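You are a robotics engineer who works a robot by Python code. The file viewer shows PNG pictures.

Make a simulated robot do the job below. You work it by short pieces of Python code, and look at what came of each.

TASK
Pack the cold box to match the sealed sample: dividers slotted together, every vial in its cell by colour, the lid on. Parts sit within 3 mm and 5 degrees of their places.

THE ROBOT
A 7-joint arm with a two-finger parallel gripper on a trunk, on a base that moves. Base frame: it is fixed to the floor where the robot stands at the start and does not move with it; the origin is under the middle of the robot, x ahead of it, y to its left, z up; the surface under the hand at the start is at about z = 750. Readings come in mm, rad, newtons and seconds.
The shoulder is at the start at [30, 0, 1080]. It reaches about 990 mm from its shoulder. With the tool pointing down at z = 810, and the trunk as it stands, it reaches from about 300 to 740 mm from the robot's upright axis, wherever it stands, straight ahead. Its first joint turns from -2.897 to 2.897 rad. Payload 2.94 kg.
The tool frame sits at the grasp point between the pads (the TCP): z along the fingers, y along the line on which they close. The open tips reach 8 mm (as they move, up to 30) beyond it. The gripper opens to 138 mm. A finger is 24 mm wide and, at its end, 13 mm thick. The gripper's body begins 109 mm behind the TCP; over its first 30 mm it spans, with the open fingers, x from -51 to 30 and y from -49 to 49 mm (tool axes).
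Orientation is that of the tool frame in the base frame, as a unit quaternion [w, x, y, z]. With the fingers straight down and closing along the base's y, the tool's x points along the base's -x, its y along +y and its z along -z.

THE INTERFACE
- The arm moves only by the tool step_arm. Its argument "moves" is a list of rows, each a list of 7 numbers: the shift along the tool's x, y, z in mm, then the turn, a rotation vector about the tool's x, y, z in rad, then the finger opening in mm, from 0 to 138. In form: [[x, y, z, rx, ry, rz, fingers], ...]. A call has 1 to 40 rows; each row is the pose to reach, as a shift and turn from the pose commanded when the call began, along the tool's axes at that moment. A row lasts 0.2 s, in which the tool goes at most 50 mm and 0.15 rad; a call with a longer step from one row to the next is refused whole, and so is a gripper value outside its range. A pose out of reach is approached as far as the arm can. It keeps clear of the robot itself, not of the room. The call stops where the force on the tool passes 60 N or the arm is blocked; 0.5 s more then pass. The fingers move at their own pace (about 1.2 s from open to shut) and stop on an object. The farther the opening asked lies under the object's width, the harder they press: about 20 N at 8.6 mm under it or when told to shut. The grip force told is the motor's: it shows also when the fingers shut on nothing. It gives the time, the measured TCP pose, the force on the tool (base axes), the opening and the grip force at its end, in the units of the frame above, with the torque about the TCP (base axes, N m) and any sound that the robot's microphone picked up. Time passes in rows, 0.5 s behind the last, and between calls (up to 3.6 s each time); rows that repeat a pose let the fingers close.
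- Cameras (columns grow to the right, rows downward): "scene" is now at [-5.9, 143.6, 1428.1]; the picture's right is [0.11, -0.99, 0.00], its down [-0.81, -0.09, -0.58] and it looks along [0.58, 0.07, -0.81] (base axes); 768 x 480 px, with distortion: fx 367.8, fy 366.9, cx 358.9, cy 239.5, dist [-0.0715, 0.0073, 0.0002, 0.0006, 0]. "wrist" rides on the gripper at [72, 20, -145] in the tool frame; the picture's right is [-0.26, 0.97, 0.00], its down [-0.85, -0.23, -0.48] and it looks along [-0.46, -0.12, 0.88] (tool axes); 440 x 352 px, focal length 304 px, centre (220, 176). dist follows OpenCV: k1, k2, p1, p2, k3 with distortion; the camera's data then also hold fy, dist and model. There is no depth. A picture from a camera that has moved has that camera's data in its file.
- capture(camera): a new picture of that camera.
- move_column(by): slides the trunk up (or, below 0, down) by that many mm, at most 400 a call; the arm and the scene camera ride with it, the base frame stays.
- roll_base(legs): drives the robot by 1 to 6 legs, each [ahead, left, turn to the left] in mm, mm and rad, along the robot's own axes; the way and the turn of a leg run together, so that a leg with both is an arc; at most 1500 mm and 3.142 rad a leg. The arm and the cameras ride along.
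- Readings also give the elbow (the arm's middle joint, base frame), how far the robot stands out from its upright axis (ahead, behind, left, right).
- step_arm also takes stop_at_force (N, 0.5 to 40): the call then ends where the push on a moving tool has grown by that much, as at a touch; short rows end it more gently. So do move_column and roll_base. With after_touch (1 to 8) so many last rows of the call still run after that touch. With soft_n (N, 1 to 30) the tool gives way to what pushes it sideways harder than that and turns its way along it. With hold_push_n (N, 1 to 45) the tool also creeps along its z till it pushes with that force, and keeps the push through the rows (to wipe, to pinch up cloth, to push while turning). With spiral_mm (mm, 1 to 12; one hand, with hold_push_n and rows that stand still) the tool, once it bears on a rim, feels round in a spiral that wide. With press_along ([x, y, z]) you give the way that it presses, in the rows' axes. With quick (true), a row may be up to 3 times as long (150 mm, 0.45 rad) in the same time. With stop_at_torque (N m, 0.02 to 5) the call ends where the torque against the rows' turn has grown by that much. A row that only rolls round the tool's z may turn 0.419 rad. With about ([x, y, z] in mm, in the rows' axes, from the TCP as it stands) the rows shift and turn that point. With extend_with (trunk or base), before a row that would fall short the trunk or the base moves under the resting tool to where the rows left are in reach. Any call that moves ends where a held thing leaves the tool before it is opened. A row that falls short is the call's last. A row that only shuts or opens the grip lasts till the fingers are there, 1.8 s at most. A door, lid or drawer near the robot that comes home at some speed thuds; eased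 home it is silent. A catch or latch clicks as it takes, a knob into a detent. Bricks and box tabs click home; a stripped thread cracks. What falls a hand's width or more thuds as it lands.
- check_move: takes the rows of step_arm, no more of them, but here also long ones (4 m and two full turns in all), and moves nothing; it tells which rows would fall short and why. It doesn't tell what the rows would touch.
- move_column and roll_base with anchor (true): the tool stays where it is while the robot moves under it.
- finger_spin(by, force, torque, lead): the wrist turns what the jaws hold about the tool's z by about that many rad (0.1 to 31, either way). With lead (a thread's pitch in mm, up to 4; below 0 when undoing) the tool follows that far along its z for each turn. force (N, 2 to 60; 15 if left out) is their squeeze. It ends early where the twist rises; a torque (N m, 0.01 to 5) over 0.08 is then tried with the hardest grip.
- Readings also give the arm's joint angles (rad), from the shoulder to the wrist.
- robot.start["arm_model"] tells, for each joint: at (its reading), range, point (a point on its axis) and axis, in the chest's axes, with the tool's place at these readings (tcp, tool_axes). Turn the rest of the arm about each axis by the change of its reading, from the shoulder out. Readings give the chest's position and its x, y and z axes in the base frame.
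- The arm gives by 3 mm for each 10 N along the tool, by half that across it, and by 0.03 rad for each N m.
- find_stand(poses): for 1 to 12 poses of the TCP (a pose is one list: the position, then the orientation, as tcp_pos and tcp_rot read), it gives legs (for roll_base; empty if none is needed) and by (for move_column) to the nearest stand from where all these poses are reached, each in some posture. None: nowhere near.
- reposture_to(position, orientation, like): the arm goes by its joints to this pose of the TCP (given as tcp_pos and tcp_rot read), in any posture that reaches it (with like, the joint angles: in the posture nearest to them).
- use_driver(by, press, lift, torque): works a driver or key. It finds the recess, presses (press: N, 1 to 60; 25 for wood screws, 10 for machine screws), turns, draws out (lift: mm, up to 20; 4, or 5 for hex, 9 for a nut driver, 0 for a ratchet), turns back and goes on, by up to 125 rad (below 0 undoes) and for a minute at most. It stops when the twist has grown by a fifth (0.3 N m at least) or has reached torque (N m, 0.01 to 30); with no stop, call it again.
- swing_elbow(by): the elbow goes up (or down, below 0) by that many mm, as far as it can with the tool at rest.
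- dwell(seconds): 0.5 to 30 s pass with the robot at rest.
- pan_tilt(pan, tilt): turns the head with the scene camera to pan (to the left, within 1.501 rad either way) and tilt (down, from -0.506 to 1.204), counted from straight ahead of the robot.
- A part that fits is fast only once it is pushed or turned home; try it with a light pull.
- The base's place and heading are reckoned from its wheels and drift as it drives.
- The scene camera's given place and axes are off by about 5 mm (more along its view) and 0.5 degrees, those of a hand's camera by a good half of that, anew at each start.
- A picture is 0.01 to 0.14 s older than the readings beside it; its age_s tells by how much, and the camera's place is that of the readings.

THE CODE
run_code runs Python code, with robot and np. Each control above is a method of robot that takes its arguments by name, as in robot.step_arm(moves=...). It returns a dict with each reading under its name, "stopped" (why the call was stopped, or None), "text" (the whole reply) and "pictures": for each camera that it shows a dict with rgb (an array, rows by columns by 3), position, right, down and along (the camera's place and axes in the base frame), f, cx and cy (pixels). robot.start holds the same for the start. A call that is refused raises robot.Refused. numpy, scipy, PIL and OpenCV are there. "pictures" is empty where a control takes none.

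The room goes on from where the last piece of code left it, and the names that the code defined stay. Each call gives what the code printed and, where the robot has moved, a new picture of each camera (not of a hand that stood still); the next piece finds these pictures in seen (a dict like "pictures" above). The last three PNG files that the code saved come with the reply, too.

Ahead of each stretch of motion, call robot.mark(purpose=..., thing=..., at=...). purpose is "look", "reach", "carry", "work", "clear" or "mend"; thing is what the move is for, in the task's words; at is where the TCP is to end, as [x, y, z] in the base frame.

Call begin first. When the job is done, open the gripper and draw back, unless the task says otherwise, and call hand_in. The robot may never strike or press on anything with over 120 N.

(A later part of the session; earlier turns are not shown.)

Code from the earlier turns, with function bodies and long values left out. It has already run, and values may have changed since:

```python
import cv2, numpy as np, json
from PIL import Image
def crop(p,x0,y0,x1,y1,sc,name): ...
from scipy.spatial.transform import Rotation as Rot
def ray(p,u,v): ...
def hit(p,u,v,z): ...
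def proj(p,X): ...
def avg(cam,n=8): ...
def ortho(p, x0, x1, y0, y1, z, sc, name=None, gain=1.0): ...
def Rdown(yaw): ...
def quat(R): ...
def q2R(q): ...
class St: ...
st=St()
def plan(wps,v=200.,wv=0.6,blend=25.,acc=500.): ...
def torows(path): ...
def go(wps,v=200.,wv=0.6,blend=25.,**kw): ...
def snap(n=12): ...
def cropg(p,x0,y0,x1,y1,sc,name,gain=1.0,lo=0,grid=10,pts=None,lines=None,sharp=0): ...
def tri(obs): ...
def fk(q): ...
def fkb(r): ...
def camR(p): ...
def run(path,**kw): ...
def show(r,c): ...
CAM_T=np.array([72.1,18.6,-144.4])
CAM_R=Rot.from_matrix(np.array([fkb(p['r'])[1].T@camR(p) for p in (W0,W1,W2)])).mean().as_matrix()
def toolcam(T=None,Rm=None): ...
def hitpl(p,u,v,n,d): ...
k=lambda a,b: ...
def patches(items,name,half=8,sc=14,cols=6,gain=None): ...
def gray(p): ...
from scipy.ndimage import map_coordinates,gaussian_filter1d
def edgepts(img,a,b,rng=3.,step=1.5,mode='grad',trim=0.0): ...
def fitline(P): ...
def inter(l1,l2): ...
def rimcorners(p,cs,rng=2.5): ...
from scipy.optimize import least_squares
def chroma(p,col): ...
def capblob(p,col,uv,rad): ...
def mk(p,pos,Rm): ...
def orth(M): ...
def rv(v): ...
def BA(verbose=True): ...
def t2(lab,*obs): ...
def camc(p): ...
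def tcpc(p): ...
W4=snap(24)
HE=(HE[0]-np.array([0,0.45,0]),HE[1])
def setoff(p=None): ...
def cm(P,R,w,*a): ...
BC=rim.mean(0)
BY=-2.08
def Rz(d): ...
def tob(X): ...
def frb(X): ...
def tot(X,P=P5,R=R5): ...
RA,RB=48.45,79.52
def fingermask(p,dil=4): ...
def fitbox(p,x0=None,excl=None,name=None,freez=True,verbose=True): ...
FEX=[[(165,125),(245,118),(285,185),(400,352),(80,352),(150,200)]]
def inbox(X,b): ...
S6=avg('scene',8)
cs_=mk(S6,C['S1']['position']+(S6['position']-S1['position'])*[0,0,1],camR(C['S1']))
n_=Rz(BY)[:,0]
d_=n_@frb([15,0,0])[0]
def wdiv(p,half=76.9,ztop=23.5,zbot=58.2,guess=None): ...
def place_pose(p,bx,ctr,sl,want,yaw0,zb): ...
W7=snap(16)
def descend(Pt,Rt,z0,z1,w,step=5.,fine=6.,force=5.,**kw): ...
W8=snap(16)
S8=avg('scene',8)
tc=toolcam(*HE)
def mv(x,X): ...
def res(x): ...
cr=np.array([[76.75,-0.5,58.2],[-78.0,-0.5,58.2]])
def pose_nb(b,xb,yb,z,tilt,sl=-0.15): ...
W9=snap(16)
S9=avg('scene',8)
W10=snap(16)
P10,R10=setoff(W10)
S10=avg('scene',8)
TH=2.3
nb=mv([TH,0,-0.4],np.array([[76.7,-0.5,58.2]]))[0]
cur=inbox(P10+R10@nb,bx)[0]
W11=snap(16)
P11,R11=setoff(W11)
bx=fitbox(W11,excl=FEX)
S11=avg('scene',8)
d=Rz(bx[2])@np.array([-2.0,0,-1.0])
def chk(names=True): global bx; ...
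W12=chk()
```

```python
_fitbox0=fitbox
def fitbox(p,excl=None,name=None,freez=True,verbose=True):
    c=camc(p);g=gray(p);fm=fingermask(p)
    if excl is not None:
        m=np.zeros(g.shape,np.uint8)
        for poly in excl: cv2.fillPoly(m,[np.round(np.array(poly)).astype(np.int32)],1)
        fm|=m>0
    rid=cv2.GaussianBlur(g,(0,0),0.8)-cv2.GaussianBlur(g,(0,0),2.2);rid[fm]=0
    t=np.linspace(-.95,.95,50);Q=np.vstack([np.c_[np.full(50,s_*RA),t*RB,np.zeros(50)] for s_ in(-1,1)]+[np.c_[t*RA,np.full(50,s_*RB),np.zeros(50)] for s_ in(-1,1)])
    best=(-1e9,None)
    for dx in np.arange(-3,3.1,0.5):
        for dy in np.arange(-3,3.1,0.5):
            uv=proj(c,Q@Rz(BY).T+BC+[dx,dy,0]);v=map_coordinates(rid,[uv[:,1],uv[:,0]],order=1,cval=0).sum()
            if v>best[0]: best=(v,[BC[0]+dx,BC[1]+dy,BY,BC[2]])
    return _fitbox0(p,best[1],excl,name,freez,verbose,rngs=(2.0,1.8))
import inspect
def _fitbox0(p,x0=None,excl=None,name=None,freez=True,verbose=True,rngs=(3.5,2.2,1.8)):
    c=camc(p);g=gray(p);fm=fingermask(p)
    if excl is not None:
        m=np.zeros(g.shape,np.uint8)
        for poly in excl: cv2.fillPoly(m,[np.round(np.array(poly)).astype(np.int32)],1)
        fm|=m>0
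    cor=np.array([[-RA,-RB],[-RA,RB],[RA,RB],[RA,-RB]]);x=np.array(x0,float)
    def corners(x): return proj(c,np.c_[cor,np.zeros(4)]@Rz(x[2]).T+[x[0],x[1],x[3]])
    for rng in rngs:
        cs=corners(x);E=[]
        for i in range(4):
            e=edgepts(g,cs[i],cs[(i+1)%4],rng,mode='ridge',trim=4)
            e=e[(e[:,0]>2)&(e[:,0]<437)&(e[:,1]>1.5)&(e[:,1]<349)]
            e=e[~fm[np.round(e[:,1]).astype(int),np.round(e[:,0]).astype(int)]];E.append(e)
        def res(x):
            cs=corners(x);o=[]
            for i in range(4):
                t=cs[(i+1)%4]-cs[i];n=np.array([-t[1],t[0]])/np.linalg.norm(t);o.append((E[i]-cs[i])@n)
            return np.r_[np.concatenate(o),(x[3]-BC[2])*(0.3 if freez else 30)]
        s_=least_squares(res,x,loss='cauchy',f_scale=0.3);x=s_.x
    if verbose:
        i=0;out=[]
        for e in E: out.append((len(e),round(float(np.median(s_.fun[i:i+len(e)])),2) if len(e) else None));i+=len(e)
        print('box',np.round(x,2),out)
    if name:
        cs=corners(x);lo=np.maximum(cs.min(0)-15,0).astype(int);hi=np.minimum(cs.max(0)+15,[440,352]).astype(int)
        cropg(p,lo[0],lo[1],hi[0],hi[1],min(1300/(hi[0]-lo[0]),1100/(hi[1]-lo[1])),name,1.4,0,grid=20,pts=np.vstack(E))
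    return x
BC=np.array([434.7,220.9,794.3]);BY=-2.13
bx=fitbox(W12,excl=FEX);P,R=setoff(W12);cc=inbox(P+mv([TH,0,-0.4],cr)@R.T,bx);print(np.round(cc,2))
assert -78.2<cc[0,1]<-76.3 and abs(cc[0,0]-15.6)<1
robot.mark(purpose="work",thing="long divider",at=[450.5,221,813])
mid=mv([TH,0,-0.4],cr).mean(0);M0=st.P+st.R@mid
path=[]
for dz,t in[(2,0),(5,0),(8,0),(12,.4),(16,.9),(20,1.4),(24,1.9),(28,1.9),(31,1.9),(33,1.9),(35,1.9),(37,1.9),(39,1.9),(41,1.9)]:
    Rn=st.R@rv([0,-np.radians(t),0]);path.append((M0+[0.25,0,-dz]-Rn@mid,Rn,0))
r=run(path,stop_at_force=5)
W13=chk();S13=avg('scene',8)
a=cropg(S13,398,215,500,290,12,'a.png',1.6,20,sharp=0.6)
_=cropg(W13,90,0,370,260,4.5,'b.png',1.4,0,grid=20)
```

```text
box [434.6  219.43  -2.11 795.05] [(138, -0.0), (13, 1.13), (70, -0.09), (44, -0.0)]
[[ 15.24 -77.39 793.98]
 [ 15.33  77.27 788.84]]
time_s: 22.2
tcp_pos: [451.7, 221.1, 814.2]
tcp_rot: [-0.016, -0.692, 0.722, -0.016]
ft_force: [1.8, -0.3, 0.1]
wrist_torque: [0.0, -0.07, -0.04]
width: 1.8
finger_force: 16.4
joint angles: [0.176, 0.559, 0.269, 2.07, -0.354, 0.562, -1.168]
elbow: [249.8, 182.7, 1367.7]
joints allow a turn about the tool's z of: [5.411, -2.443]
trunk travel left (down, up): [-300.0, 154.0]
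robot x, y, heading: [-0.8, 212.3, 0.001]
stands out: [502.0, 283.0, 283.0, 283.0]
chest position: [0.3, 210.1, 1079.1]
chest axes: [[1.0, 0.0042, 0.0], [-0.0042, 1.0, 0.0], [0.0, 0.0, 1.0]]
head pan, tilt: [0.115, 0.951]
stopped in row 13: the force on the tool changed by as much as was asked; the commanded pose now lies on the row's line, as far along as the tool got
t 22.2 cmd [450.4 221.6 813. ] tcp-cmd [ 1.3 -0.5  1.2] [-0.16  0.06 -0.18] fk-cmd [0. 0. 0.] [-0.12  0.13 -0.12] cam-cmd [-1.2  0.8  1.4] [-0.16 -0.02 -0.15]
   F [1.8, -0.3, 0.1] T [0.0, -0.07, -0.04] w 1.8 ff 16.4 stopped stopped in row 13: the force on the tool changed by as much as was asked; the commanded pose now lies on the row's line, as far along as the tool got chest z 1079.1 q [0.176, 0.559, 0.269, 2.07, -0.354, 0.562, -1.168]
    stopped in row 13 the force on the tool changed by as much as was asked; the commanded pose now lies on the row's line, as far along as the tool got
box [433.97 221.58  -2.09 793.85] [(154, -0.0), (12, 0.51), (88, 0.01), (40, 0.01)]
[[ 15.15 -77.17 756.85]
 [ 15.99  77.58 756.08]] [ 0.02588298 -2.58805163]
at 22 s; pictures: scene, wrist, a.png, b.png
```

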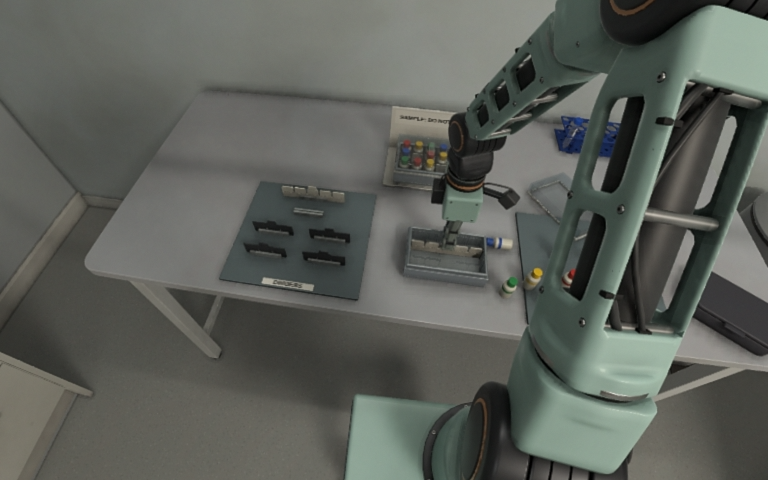

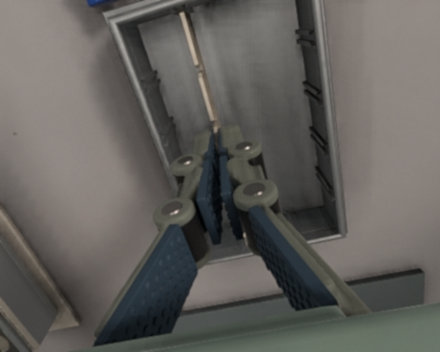

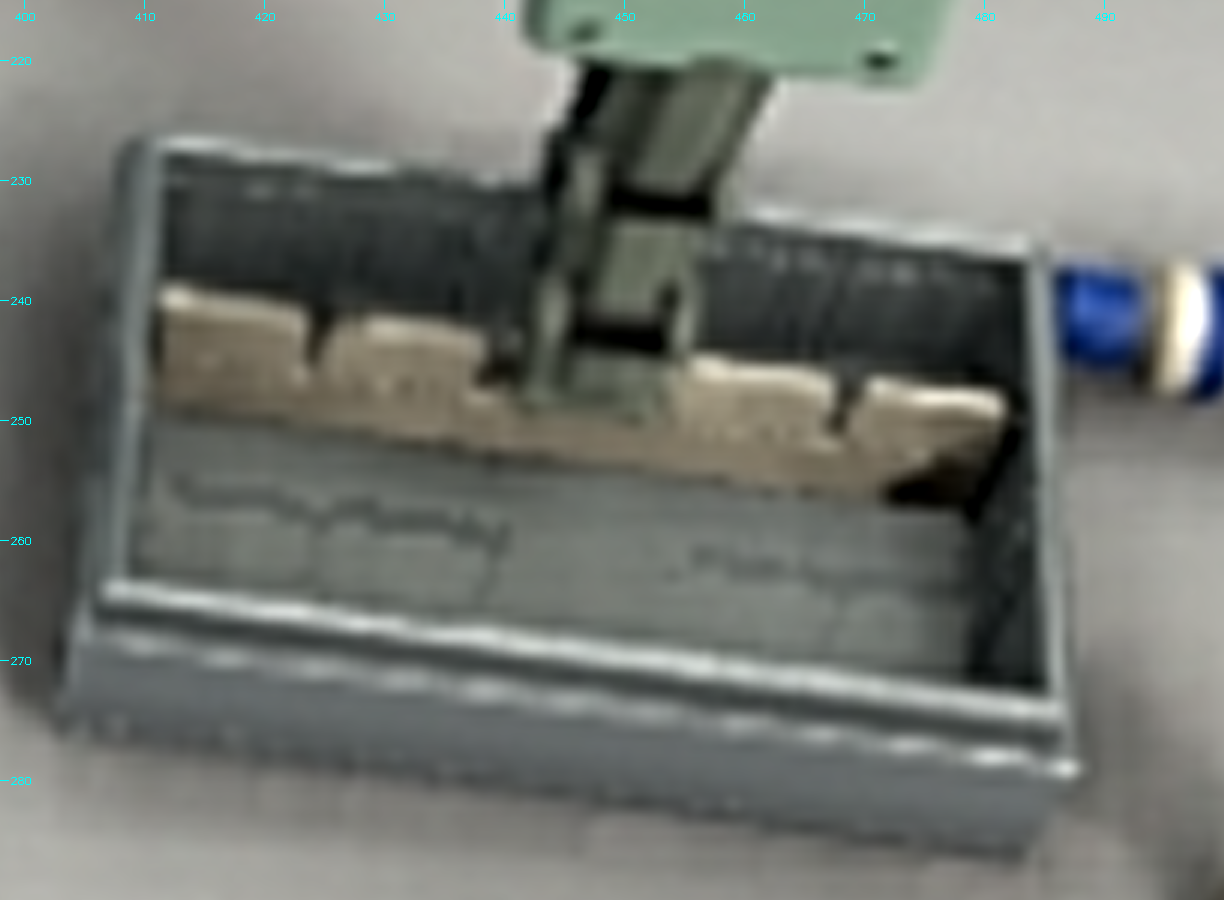

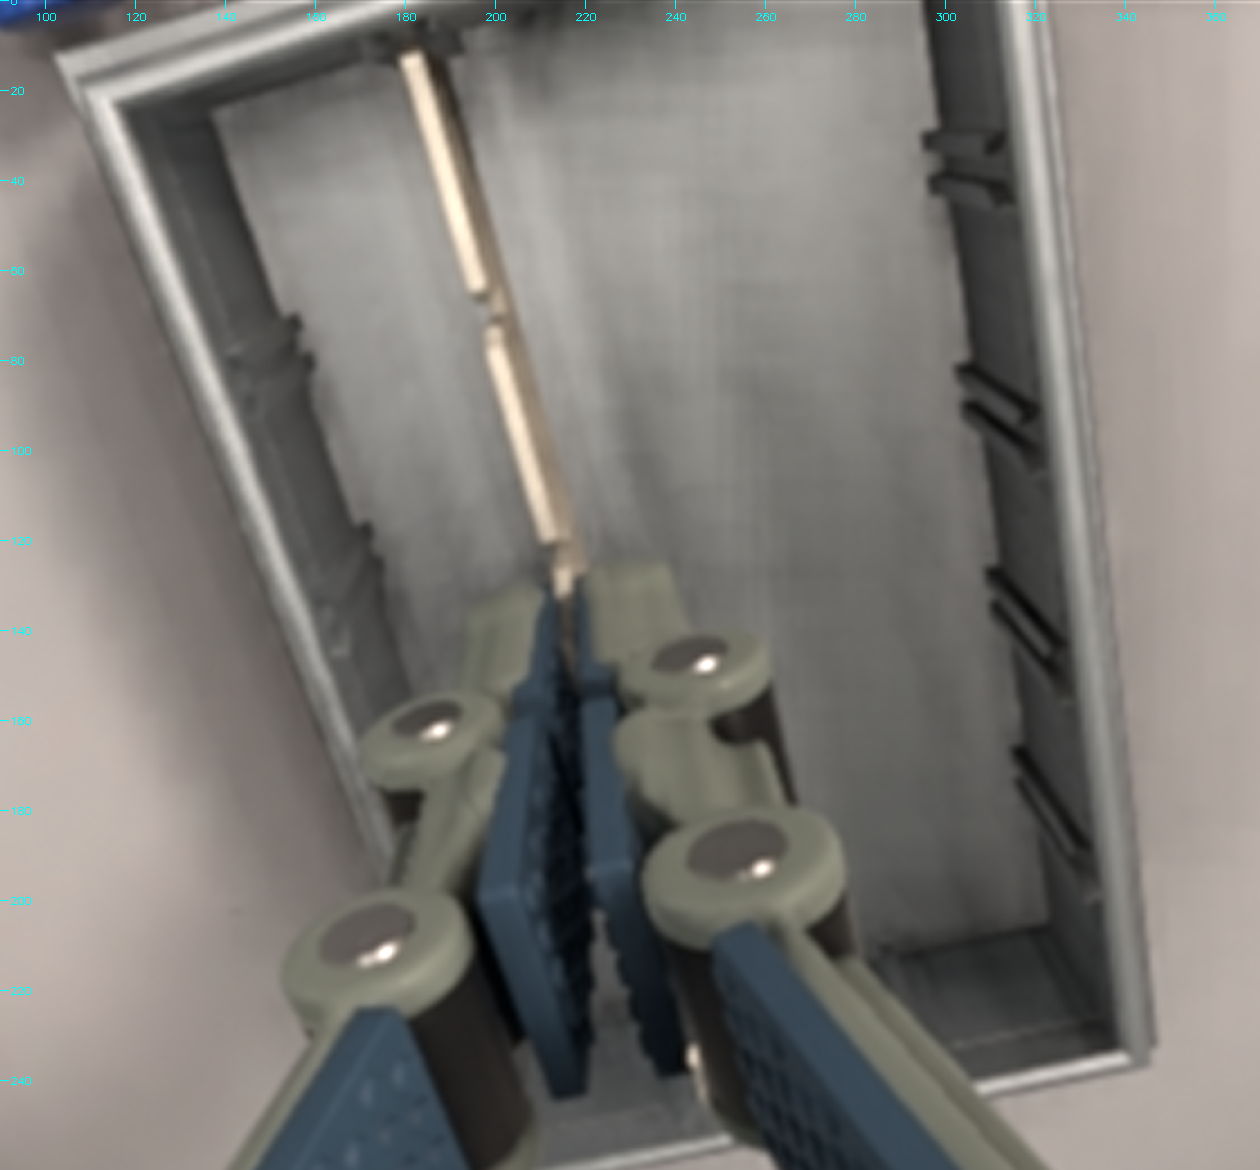

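```python
def run(path,**kw):
    rows=torows(path)
    assert len(rows)<=40,len(rows)
    P0,R0=st.P.copy(),st.R.copy();f0=st.fkoff if hasattr(st,'fkoff') else np.zeros(3)
    r=robot.step_arm(moves=rows,**kw)
    c=robot.capture(camera='wrist')['pictures']['wrist']
    meas=(fkb(r)[0]+np.array(r['tcp_pos'])+c['position']-orth(camR(c))@CAM_R.T@CAM_T)/3
    if r['stopped'] is None and not any(k in kw for k in('hold_push_n','soft_n')):
        st.P,st.R,st.w=path[-1][0].copy(),path[-1][1].copy(),path[-1][2];st.fkoff=meas-st.P
    else:
        print('STOP:',r['stopped'])
        X=meas-f0;nodes=[(P0,R0,st.w)]+list(path);best=(1e9,)
        for a,b in zip(nodes[:-1],nodes[1:]):
            d=b[0]-a[0];t=np.clip((X-a[0])@d/max(d@d,1e-9),0,1);e=np.linalg.norm(a[0]+t*d-X)
            if e<best[0]: best=(e,a[0]+t*d,a[1]@rv(t*Rot.from_matrix(a[1].T@b[1]).as_rotvec()),b[2])
        _,st.P,st.R,st.w=best
    st.last=r; st.log.append(dict(P=st.P.copy(),R=st.R.copy(),r={k:v for k,v in r.items() if k!='pictures'},cam={k:v for k,v in c.items() if k!='rgb'}))
    show(r,c);return r
st.P=np.r_[path[-1][0][:2],814.6];setoff(W13);print(st.dP)
st.dP=np.array([-0.3,-1.0,-0.5]);st.dR=np.eye(3)
Pm=st.P+st.dP
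robot.mark(purpose="clear",thing="long divider",at=[float(Pm[0]),float(Pm[1]),865])
r=run([(st.P,st.R,15.)])
robot.mark(purpose="reach",thing="long divider",at=[573.6,535.7,814])
up=(st.P+[0,0,52],Rdown(87.9),15,120)
st.dP=st.dP+[0.9,1.5,0];st.dR=rv(np.radians([-0.3,0.1,-0.3]))
r=go([up,cm([566,515,868],Rdown(87.75),28,220),cm([573.5,535.7,848],Rdown(87.75),28,90)],blend=20)
W14=snap(16);print(setoff(W14)[0],st.dP)
_=cropg(W14,120,0,320,260,4.5,'a.png',1.6,0,grid=20)
```

```text
[-0.83337685  0.59894536 -0.36251995]
t 22.9 cmd [449.8 221.4 814.6] tcp-cmd [ 0.2 -0.3 -0.3] [ 0.25  0.14 -0.18] fk-cmd [ 1.1  0.8 -1.2] [ 0.26  0.05 -0.08] cam-cmd [-1.  -1.   0.7] [ 0.14  0.   -0.18]
   F [-0.1, -0.2, 0.7] T [-0.02, 0.01, 0.01] w 15.1 ff 0.0 stopped None chest z 1079.2 q [0.185, 0.559, 0.276, 2.07, -0.349, 0.56, -1.176]
    mean force [0.48, 0.16, 0.34]
t 25.9 cmd [572.9 535.2 848.5] tcp-cmd [-0.7 -2.3 -0.4] [ 0.02  0.09 -0.16] fk-cmd [-0.4 -1.9 -0.8] [-0.02  0.11 -0.03] cam-cmd [-1.  -3.   0.8] [-0.08  0.07 -0.17]
   F [-0.4, 0.0, -0.1] T [0.03, -0.01, 0.0] w 27.7 ff 0.1 stopped None chest z 1079.2 q [-0.347, 0.963, 0.346, 1.157, -0.318, 1.07, -0.826]
[571.46445364 531.94441868 849.18939076] [-1.43554636 -3.25558132  0.68939076]
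at 26 s; pictures: scene, wrist, a.png
```

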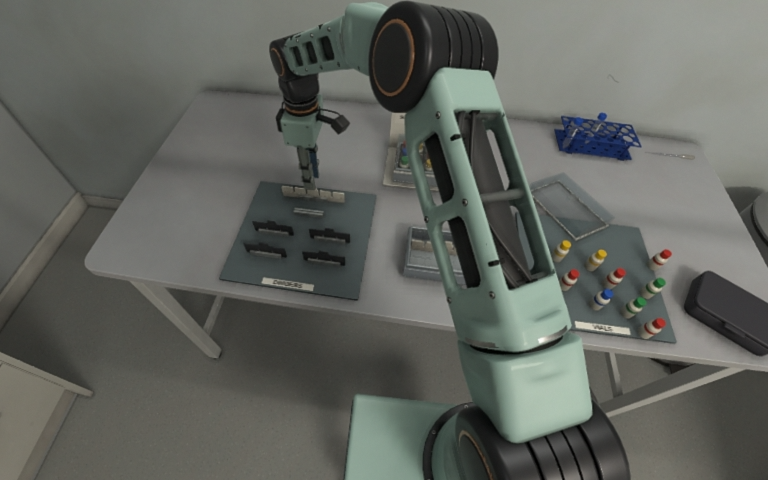

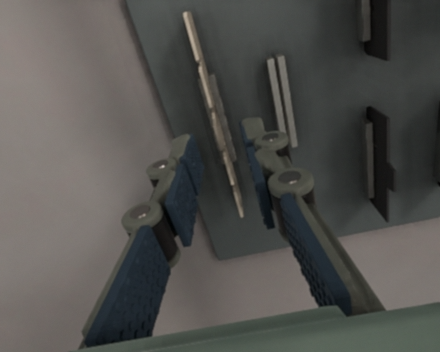

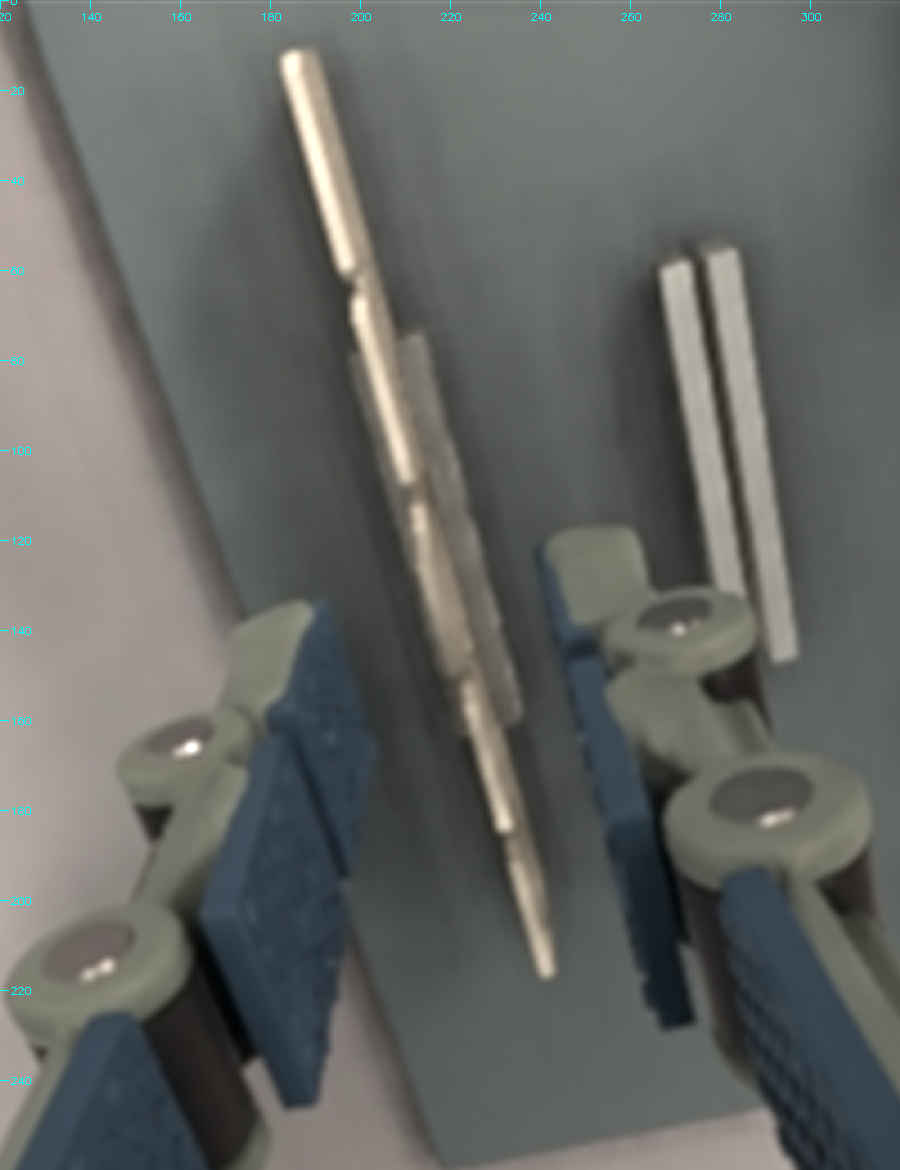

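```python
def standing(p,half,X0,yaw0=-2.25,ztop=790.8,zbot=756.7,segs=None,t=1.15):
    """divider standing in its holder, seen end-on: centre and yaw from top (far side) and bottom (near side) edges"""
    c=camc(p);g=gray(p);X0=np.array(X0,float);yaw=yaw0
    for rng in(4.,2.):
        A=Rz(yaw);pts=[]
        for (s0,s1),z,sg in segs:
            zz=ztop if z=='t' else zbot
            a,b=proj(c,[np.r_[X0[:2],zz]+A@[sg*t,s0,0],np.r_[X0[:2],zz]+A@[sg*t,s1,0]])
            E=edgepts(g,a,b,rng,mode=POL[z]);Q=(np.array([hit(c,*e,zz) for e in E])-np.r_[X0[:2],0])@A;Q[:,0]-=sg*t;pts.append(Q)
        Q=np.vstack(pts);l=fitline(Q[:,:2]*0.999);sl=-l[1]/l[0];x=-l[2]/l[0]
        X0[:2]+=A[:2,0]*x;yaw-=np.degrees(np.arctan(sl))
    print('seg residuals',[round(float(np.median(q[:,0]-x-sl*q[:,1])),2) for q in pts])
    A=Rz(yaw);a,b=proj(c,[np.r_[X0[:2],zbot]+A@[0.6,-half,0],np.r_[X0[:2],zbot]+A@[-0.9,-half,0]])
    E=edgepts(g,a,b,5,step=0.6);e=np.mean(((np.array([hit(c,*e,zbot) for e in E])-np.r_[X0[:2],0])@A)[:,1])
    X0[:2]+=A[:2,1]*(e+half);print('centre',np.round(X0,2),'yaw',round(yaw,2));return X0,yaw
POL={'t':'-','b':'+'}
WS=[((-72,-52),'t',1),((-41,-21),'t',1),((22,41),'t',1),((52,72),'t',1),((-74,-42),'b',-1),((42,70),'b',-1)]
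standing(W4,77,[523.5,537.6,0],segs=WS)
X,yw=standing(W14,77,[573.3,535,0],segs=WS)
```

```text
seg residuals [-0.0, -0.13, 0.08, 0.01, 0.0, -0.07]
centre [523.66 537.42   0.  ] yaw -2.26
seg residuals [0.06, -0.13, 0.07, 0.03, 0.0, -0.01]
centre [574.39 534.09   0.  ] yaw -2.35
at 26 s; pictures: none, as the robot has not moved
```

```python
robot.mark(purpose="reach",thing="long divider",at=[float(X[0]),float(X[1]),813])
path=plan([cm([X[0],X[1],828],Rdown(90+yw),14),cm([X[0],X[1],812.5],Rdown(90+yw),14)],v=70,blend=8)
path+=[(path[-1][0],path[-1][1],0.0)]*2
r=run(path)
W15=snap(16);P,R=setoff(W15);print(P)
zb=P[2]-756.7;print(zb)
ctr,sl=wdiv(W15,half=77,ztop=zb-34.2,zbot=zb)
```

```text
t 27.8 cmd [575.8 537.3 811.8] tcp-cmd [-0.2 -0.7  0.5] [0.17 0.15 0.08] fk-cmd [0.9 0.5 0.3] [0.3  0.01 0.05] cam-cmd [-1.  -0.5 -0.1] [0.26 0.15 0.17]
   F [-1.6, 0.3, 0.4] T [0.02, 0.02, -0.02] w 2.0 ff 16.9 stopped None chest z 1079.2 q [-0.36, 1.031, 0.333, 1.131, -0.328, 1.025, -0.82]
    mean force [-0.79, 0.01, 0.18]
[573.79128849 537.56480655 811.99618987]
55.29618987422327
in hand: x centre 0.16  y top -1.01 bot -0.61  yaw 0.43
at 28 s; pictures: scene, wrist
```

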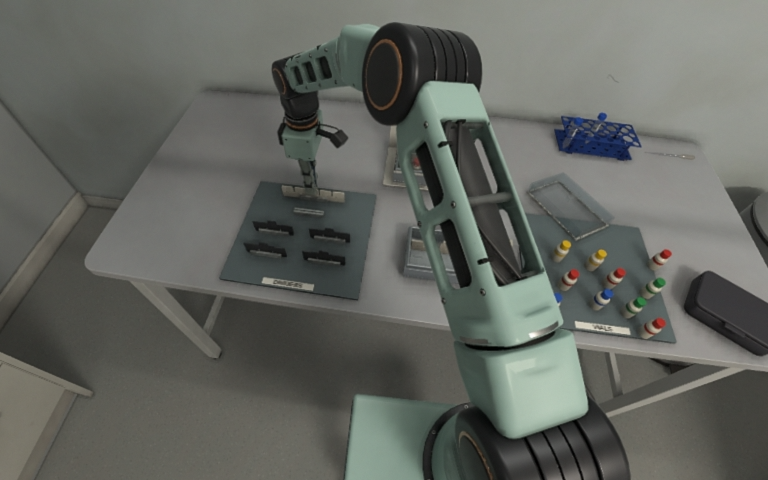

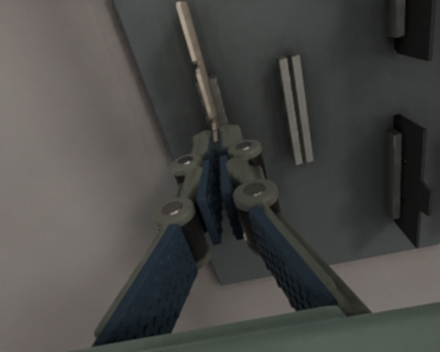

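```python
ZB=55.4
def slotx(p,ztop,x0):
    """x offset of the held long divider from its slot edges (reference: first divider, centre -0.1)"""
    g=gray(p);tc=toolcam(*HE);o=[]
    for xe in(49.1,18.6):
        a,b=proj(tc,[[xe+x0,-1.2,ztop],[xe+x0,-0.2,ztop]]);E=edgepts(g,a,b,4,step=0.5,mode='-');o.append(np.mean([hitpl(tc,*e,[0,0,1],ztop)[0] for e in E])-xe)
    return np.round(o,2)
print(slotx(W7,23.5,0),slotx(W15,ZB-34.7,3.4))
def pose_end(b,xb,yb,z,tilt,nb,sl=-0.15):
    Rt=Rdown(90+b[2]+sl)@rv([0,np.radians(-tilt),0]);X=Rz(b[2])@np.array([xb,yb,0])+[b[0],b[1],z];return X-Rt@nb,Rt
nb=np.array([76.7+3.4,-0.7,ZB]);b0=[BC[0],BC[1],BY,BC[2]]
Pt,Rt=pose_end(b0,-15.6,-75.5,799,2.2,nb)
robot.mark(purpose="carry",thing="long divider",at=[float(Pt[0]),float(Pt[1]),812])
mid=(st.P+[0,0,66],st.R,0,110)
st.dP=np.array([-0.8,-0.3,0]);st.dR=rv(np.radians([0.1,0.05,0]))
r=go([mid,cm(Pt+[6,16,22],Rt,0,220),cm(Pt+[0,0,10],Rt,0,90),cm(Pt,Rt,0,50)],blend=22)
W16=snap(16);P,R=setoff(W16);bx=fitbox(W16,excl=FEX)
wdiv(W16,half=77,ztop=ZB-34.7,zbot=ZB,guess=3.4);print(slotx(W16,ZB-34.7,3.4))
S16=avg('scene',8)
a=cropg(S16,398,215,500,290,12,'a.png',1.6,20,sharp=0.6)
_=cropg(W16,60,0,340,260,4.5,'b.png',1.4,0,grid=20)
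```

```text
[ 0.1  -0.23] [2.78 2.09]
t 31.2 cmd [419.5 224.2 857.4] tcp-cmd [ 0.1  0.2 -0.1] [0.17 0.09 0.17] fk-cmd [ 0.6 -0.6 -1.2] [0.2  0.07 0.1 ] cam-cmd [-0.8 -0.9  0. ] [ 0.13 -0.06  0.18]
   F [-0.7, -0.5, -0.2] T [-0.01, -0.01, -0.02] w 2.0 ff 16.4 stopped None chest z 1079.2 q [0.332, 0.41, 0.382, 2.168, -0.195, 0.597, -1.346]
box [434.28 221.56  -2.05 795.07] [(116, -0.01), (0, None), (114, -0.0), (53, -0.01)]
numpy/_core/fromnumeric.py:3860: RuntimeWarning: Mean of empty slice.
  return _methods._mean(a, axis=axis, dtype=dtype,
numpy/_core/_methods.py:144: RuntimeWarning: invalid value encountered in scalar divide
  ret = ret.dtype.type(ret / rcount)
in hand: x centre nan  y top -0.28 bot -0.36  yaw -0.21
[2.81 2.38]
at 31 s; pictures: scene, wrist, a.png, b.png
```

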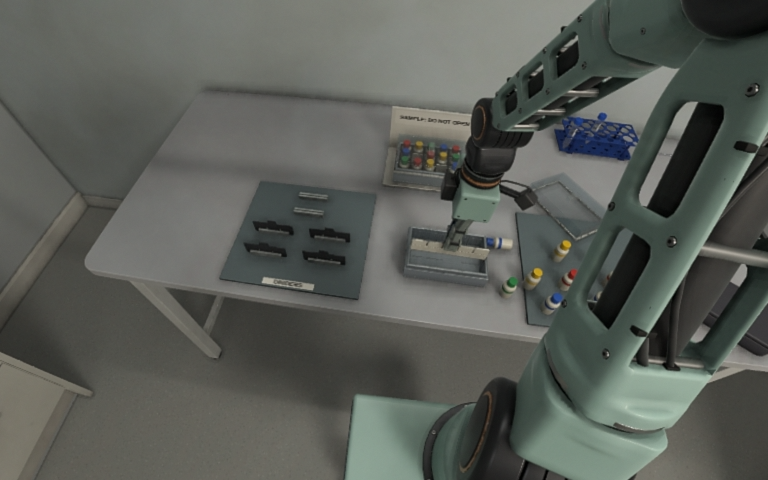

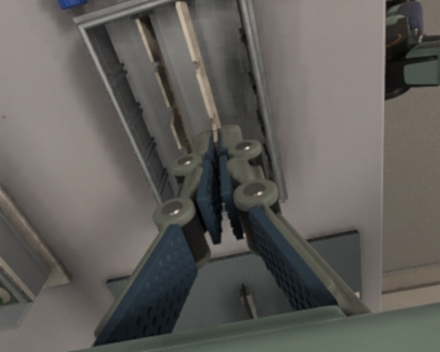

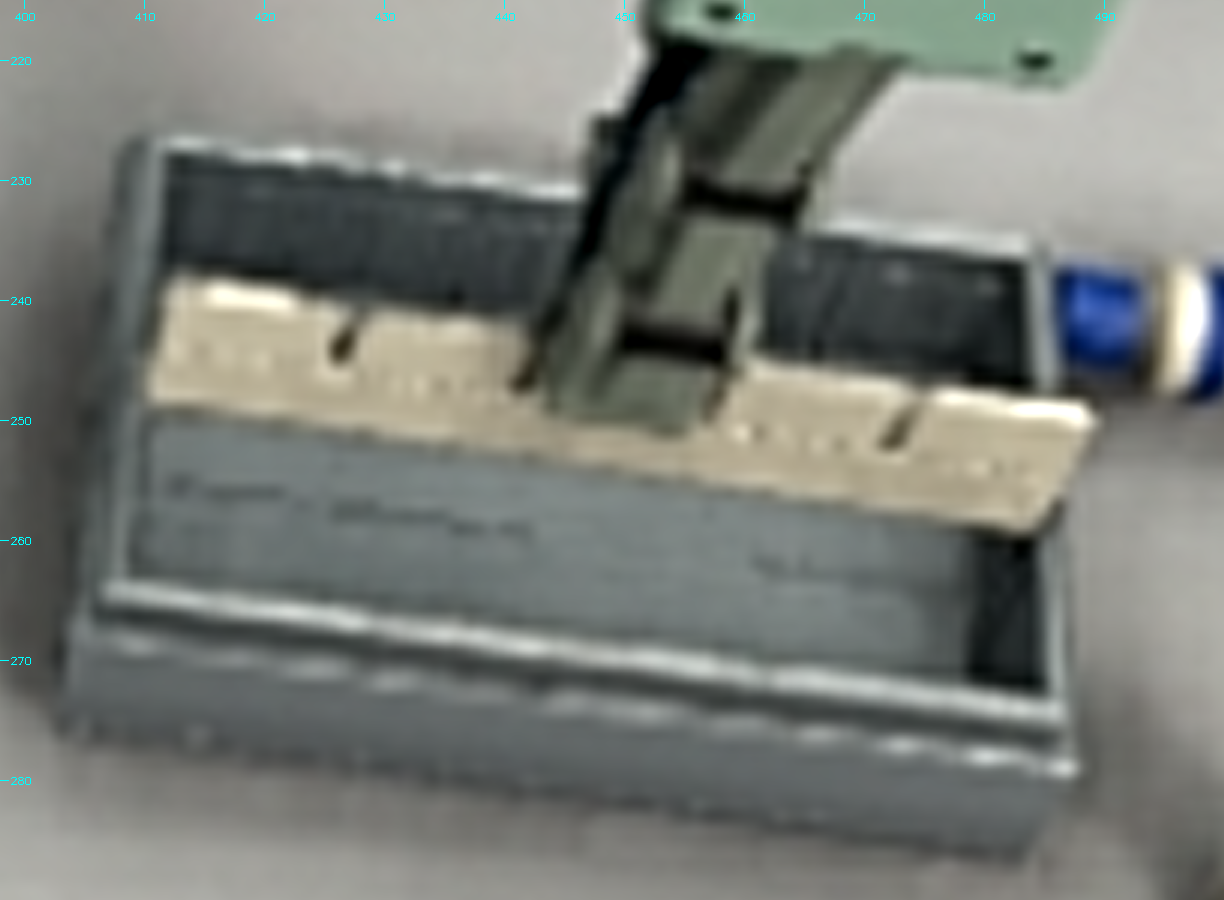

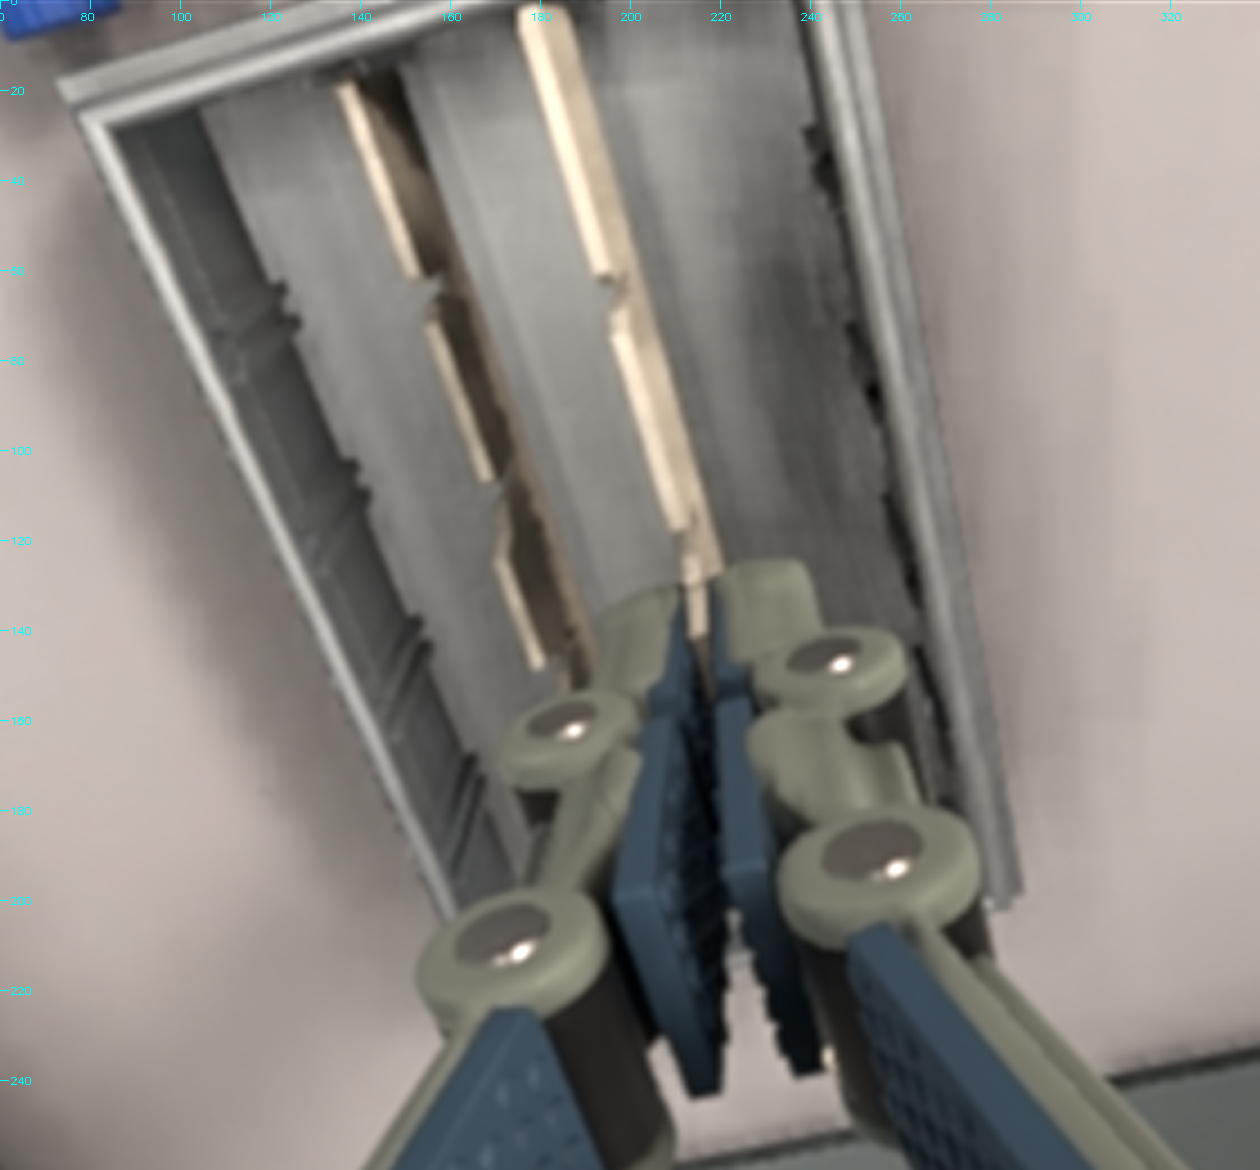

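```python
print(np.round(gray(W16)[0:5,182:187]),hitpl(tc,185.5,1.1,[0,0,1],ZB))
nb=np.array([79.6,-0.36-0.28,ZB]);fb=np.array([79.6-154.4,-0.36+0.27,ZB]);crn=np.array([nb,fb])
def chk(n=12):
    global bx
    W=snap(n);P,R=setoff(W);bx=fitbox(W,excl=FEX);cc=inbox(P+crn@R.T,bx);cc[:,2]+=BC[2]-bx[3]
    print(np.round(cc,2).tolist(),np.round(np.degrees(R[:2,2]),2));return W,cc
P,R=setoff(W16);cc=inbox(P+crn@R.T,bx);print(np.round(cc,2))
Pa,Ra=pose_end(bx,-15.6,-76.3,793.5,2.2,nb,-0.2);Pb,Rb=pose_end(bx,-15.6,-77.5,790.5,2.2,nb,-0.2)
print(Pa-P,Pb-P,np.round(Rot.from_matrix(Rb@R.T).as_rotvec(degrees=True),2))
r=run([cm((P+Pa)/2,Ra,0),cm(Pa,Ra,0),cm(Pb,Rb,0)],stop_at_force=4)
W17,cc=chk()
a=cropg(W17,120,0,230,45,12,'b.png',1.4,0,sharp=0.6)
S17=avg('scene',8)
a=cropg(S17,398,225,500,280,12,'a.png',1.6,20,sharp=0.6)
```

```text
[[ 45.  47.  46.  42.  41.]
 [ 80.  77.  70.  60.  48.]
 [118. 113. 105.  91.  63.]
 [127. 124. 121. 111.  81.]
 [128. 127. 127. 122. 101.]] [79.47832498  0.48012187 55.4       ]
[[-15.5  -75.79 799.2 ]
 [-15.92  78.49 805.2 ]]
[ 0.19705664 -0.48539419 -5.73545861] [ 0.15417536 -1.68462778 -8.73545861] [-0.03  0.11 -0.15]
t 32.3 cmd [419.7 222.5 848.7] tcp-cmd [-2.  -0.6 -2.3] [ 0.2  -0.02  0.32] fk-cmd [ 1.1  0.  -1.5] [ 0.22 -0.15  0.35] cam-cmd [-0.8 -1.8 -1.5] [ 0.19 -0.06  0.26]
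   F [1.2, -0.1, -1.0] T [0.01, -0.03, 0.0] w 2.0 ff 16.6 stopped None chest z 1079.2 q [0.325, 0.431, 0.372, 2.171, -0.209, 0.572, -1.339]
box [434.17 220.44  -2.11 793.97] [(117, 0.0), (0, None), (117, 0.01), (62, 0.0)]
[[-15.46, -77.08, 789.29], [-15.87, 77.2, 795.38]] [0.08 2.26]
at 32 s; pictures: scene, wrist, b.png, a.png
```

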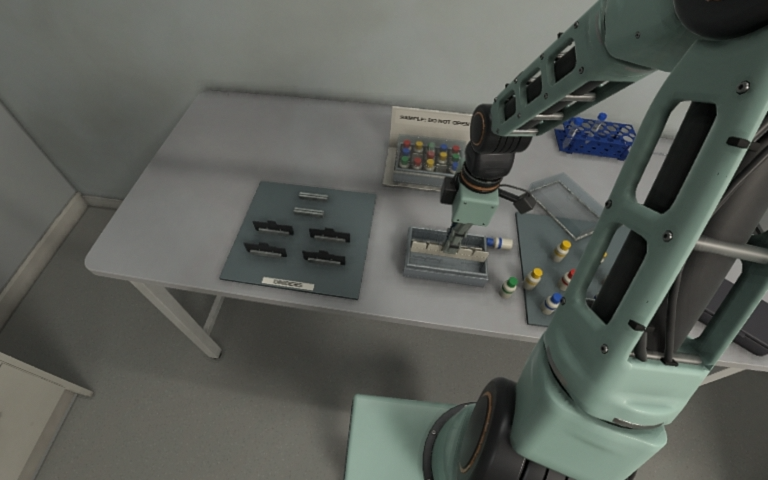

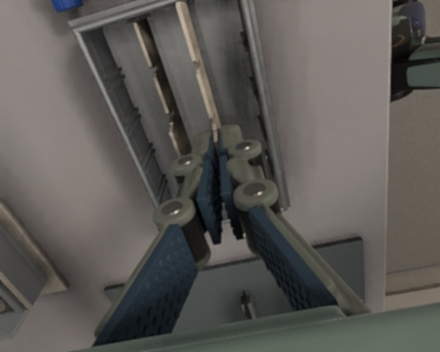

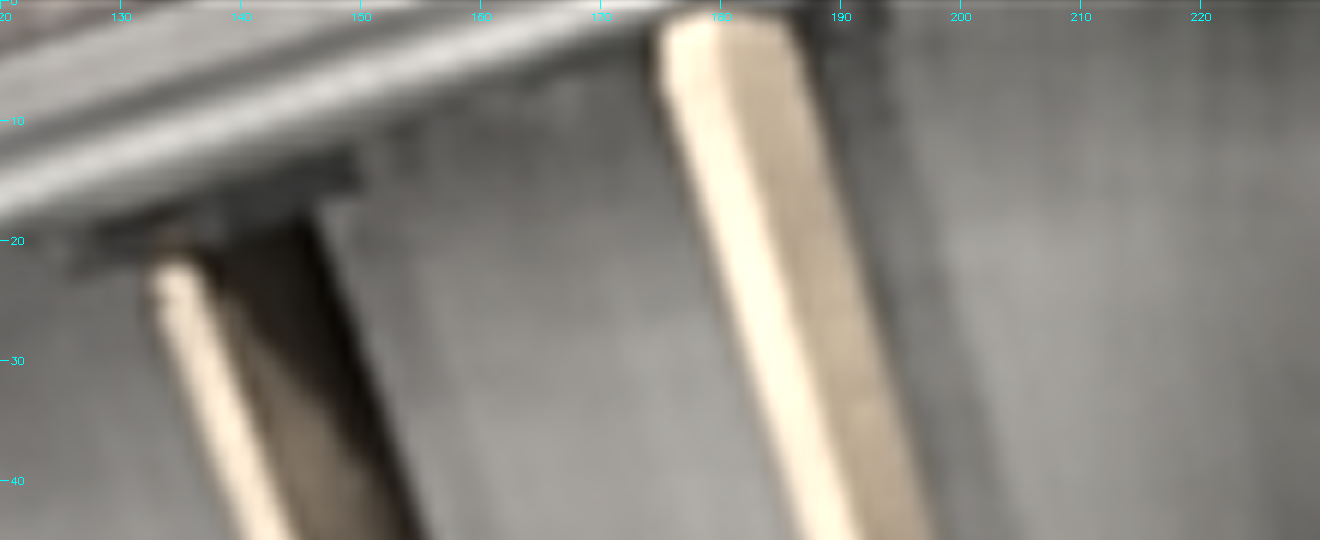

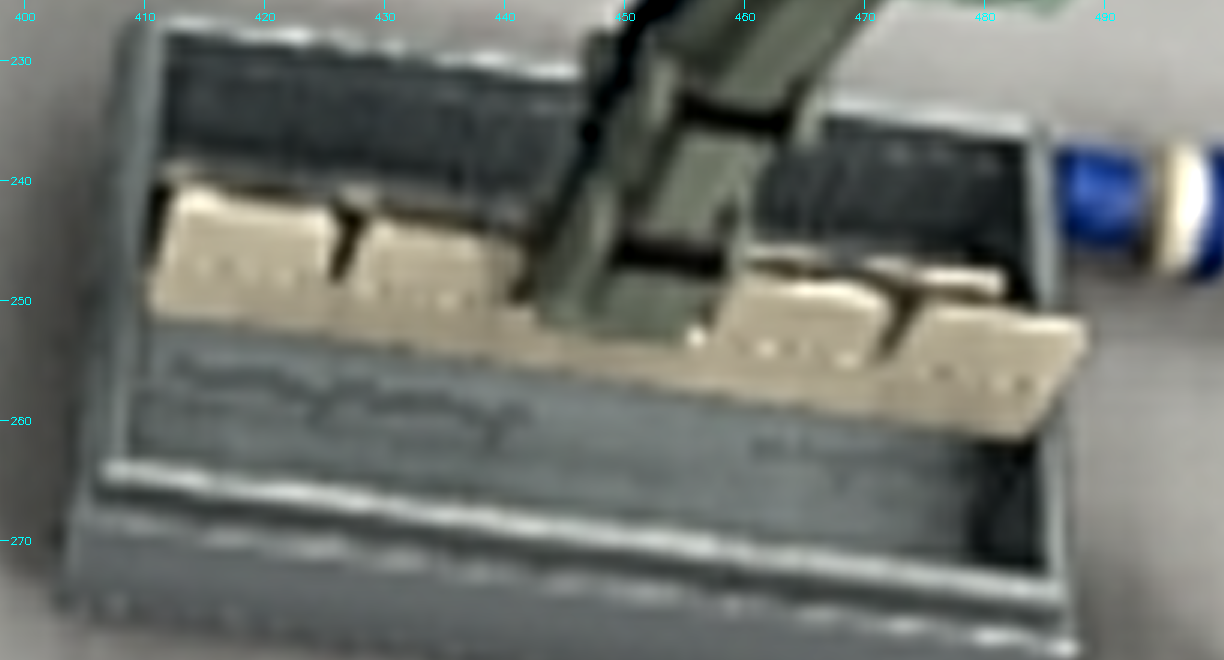

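```python
robot.mark(purpose="work",thing="long divider",at=[419,223,812])
mid=crn.mean(0);M0=st.P+st.R@mid;path=[]
for dy,dz,t in[(-.9,0.3,0),(-1.0,2,0),(-1.0,5,0),(-.8,8,0),(-.4,12,.5),(0,16,1.1),(0.2,20,1.7),(.2,24,2.25),(.2,28,2.25),(.2,31,2.25),(.2,33,2.25),(.2,35,2.25),(.2,37,2.25),(.2,39,2.25),(.2,41,2.25)]:
    Rn=st.R@rv([0,np.radians(t),0]);path.append((M0+[0,dy,-dz]-Rn@mid,Rn,0))
r=run(path,stop_at_force=5)
W18,cc=chk();S18=avg('scene',8)
a=cropg(S18,398,215,500,290,12,'a.png',1.6,20,sharp=0.6)
_=cropg(W18,40,0,320,260,4.5,'b.png',1.4,0,grid=20)
```

```text
STOP: stopped in row 15: the force on the tool changed by as much as was asked; the commanded pose now lies on the row's line, as far along as the tool got
t 36.0 cmd [419.8 224.9 813.5] tcp-cmd [ 1.  -0.9 -1. ] [0.5  0.09 0.16] fk-cmd [ 1.2 -1.1 -2.7] [0.42 0.24 0.13] cam-cmd [-0.3 -2.1 -1.7] [0.38 0.16 0.16]
   F [-0.2, -0.2, 0.9] T [0.07, 0.03, -0.05] w 2.0 ff 16.4 stopped stopped in row 15: the force on the tool changed by as much as was asked; the commanded pose now lies on the row's line, as far along as the tool got chest z 1079.1 q [0.229, 0.518, 0.295, 2.169, -0.297, 0.497, -1.234]
    stopped in row 15 the force on the tool changed by as much as was asked; the commanded pose now lies on the row's line, as far along as the tool got
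box [433.37 220.68  -2.06 794.36] [(122, -0.04), (0, None), (136, -0.01), (68, 0.0)]
[[-14.94, -76.8, 756.44], [-14.91, 77.6, 756.96]] [-0.23  0.2 ]
at 36 s; pictures: scene, wrist, a.png, b.png
```

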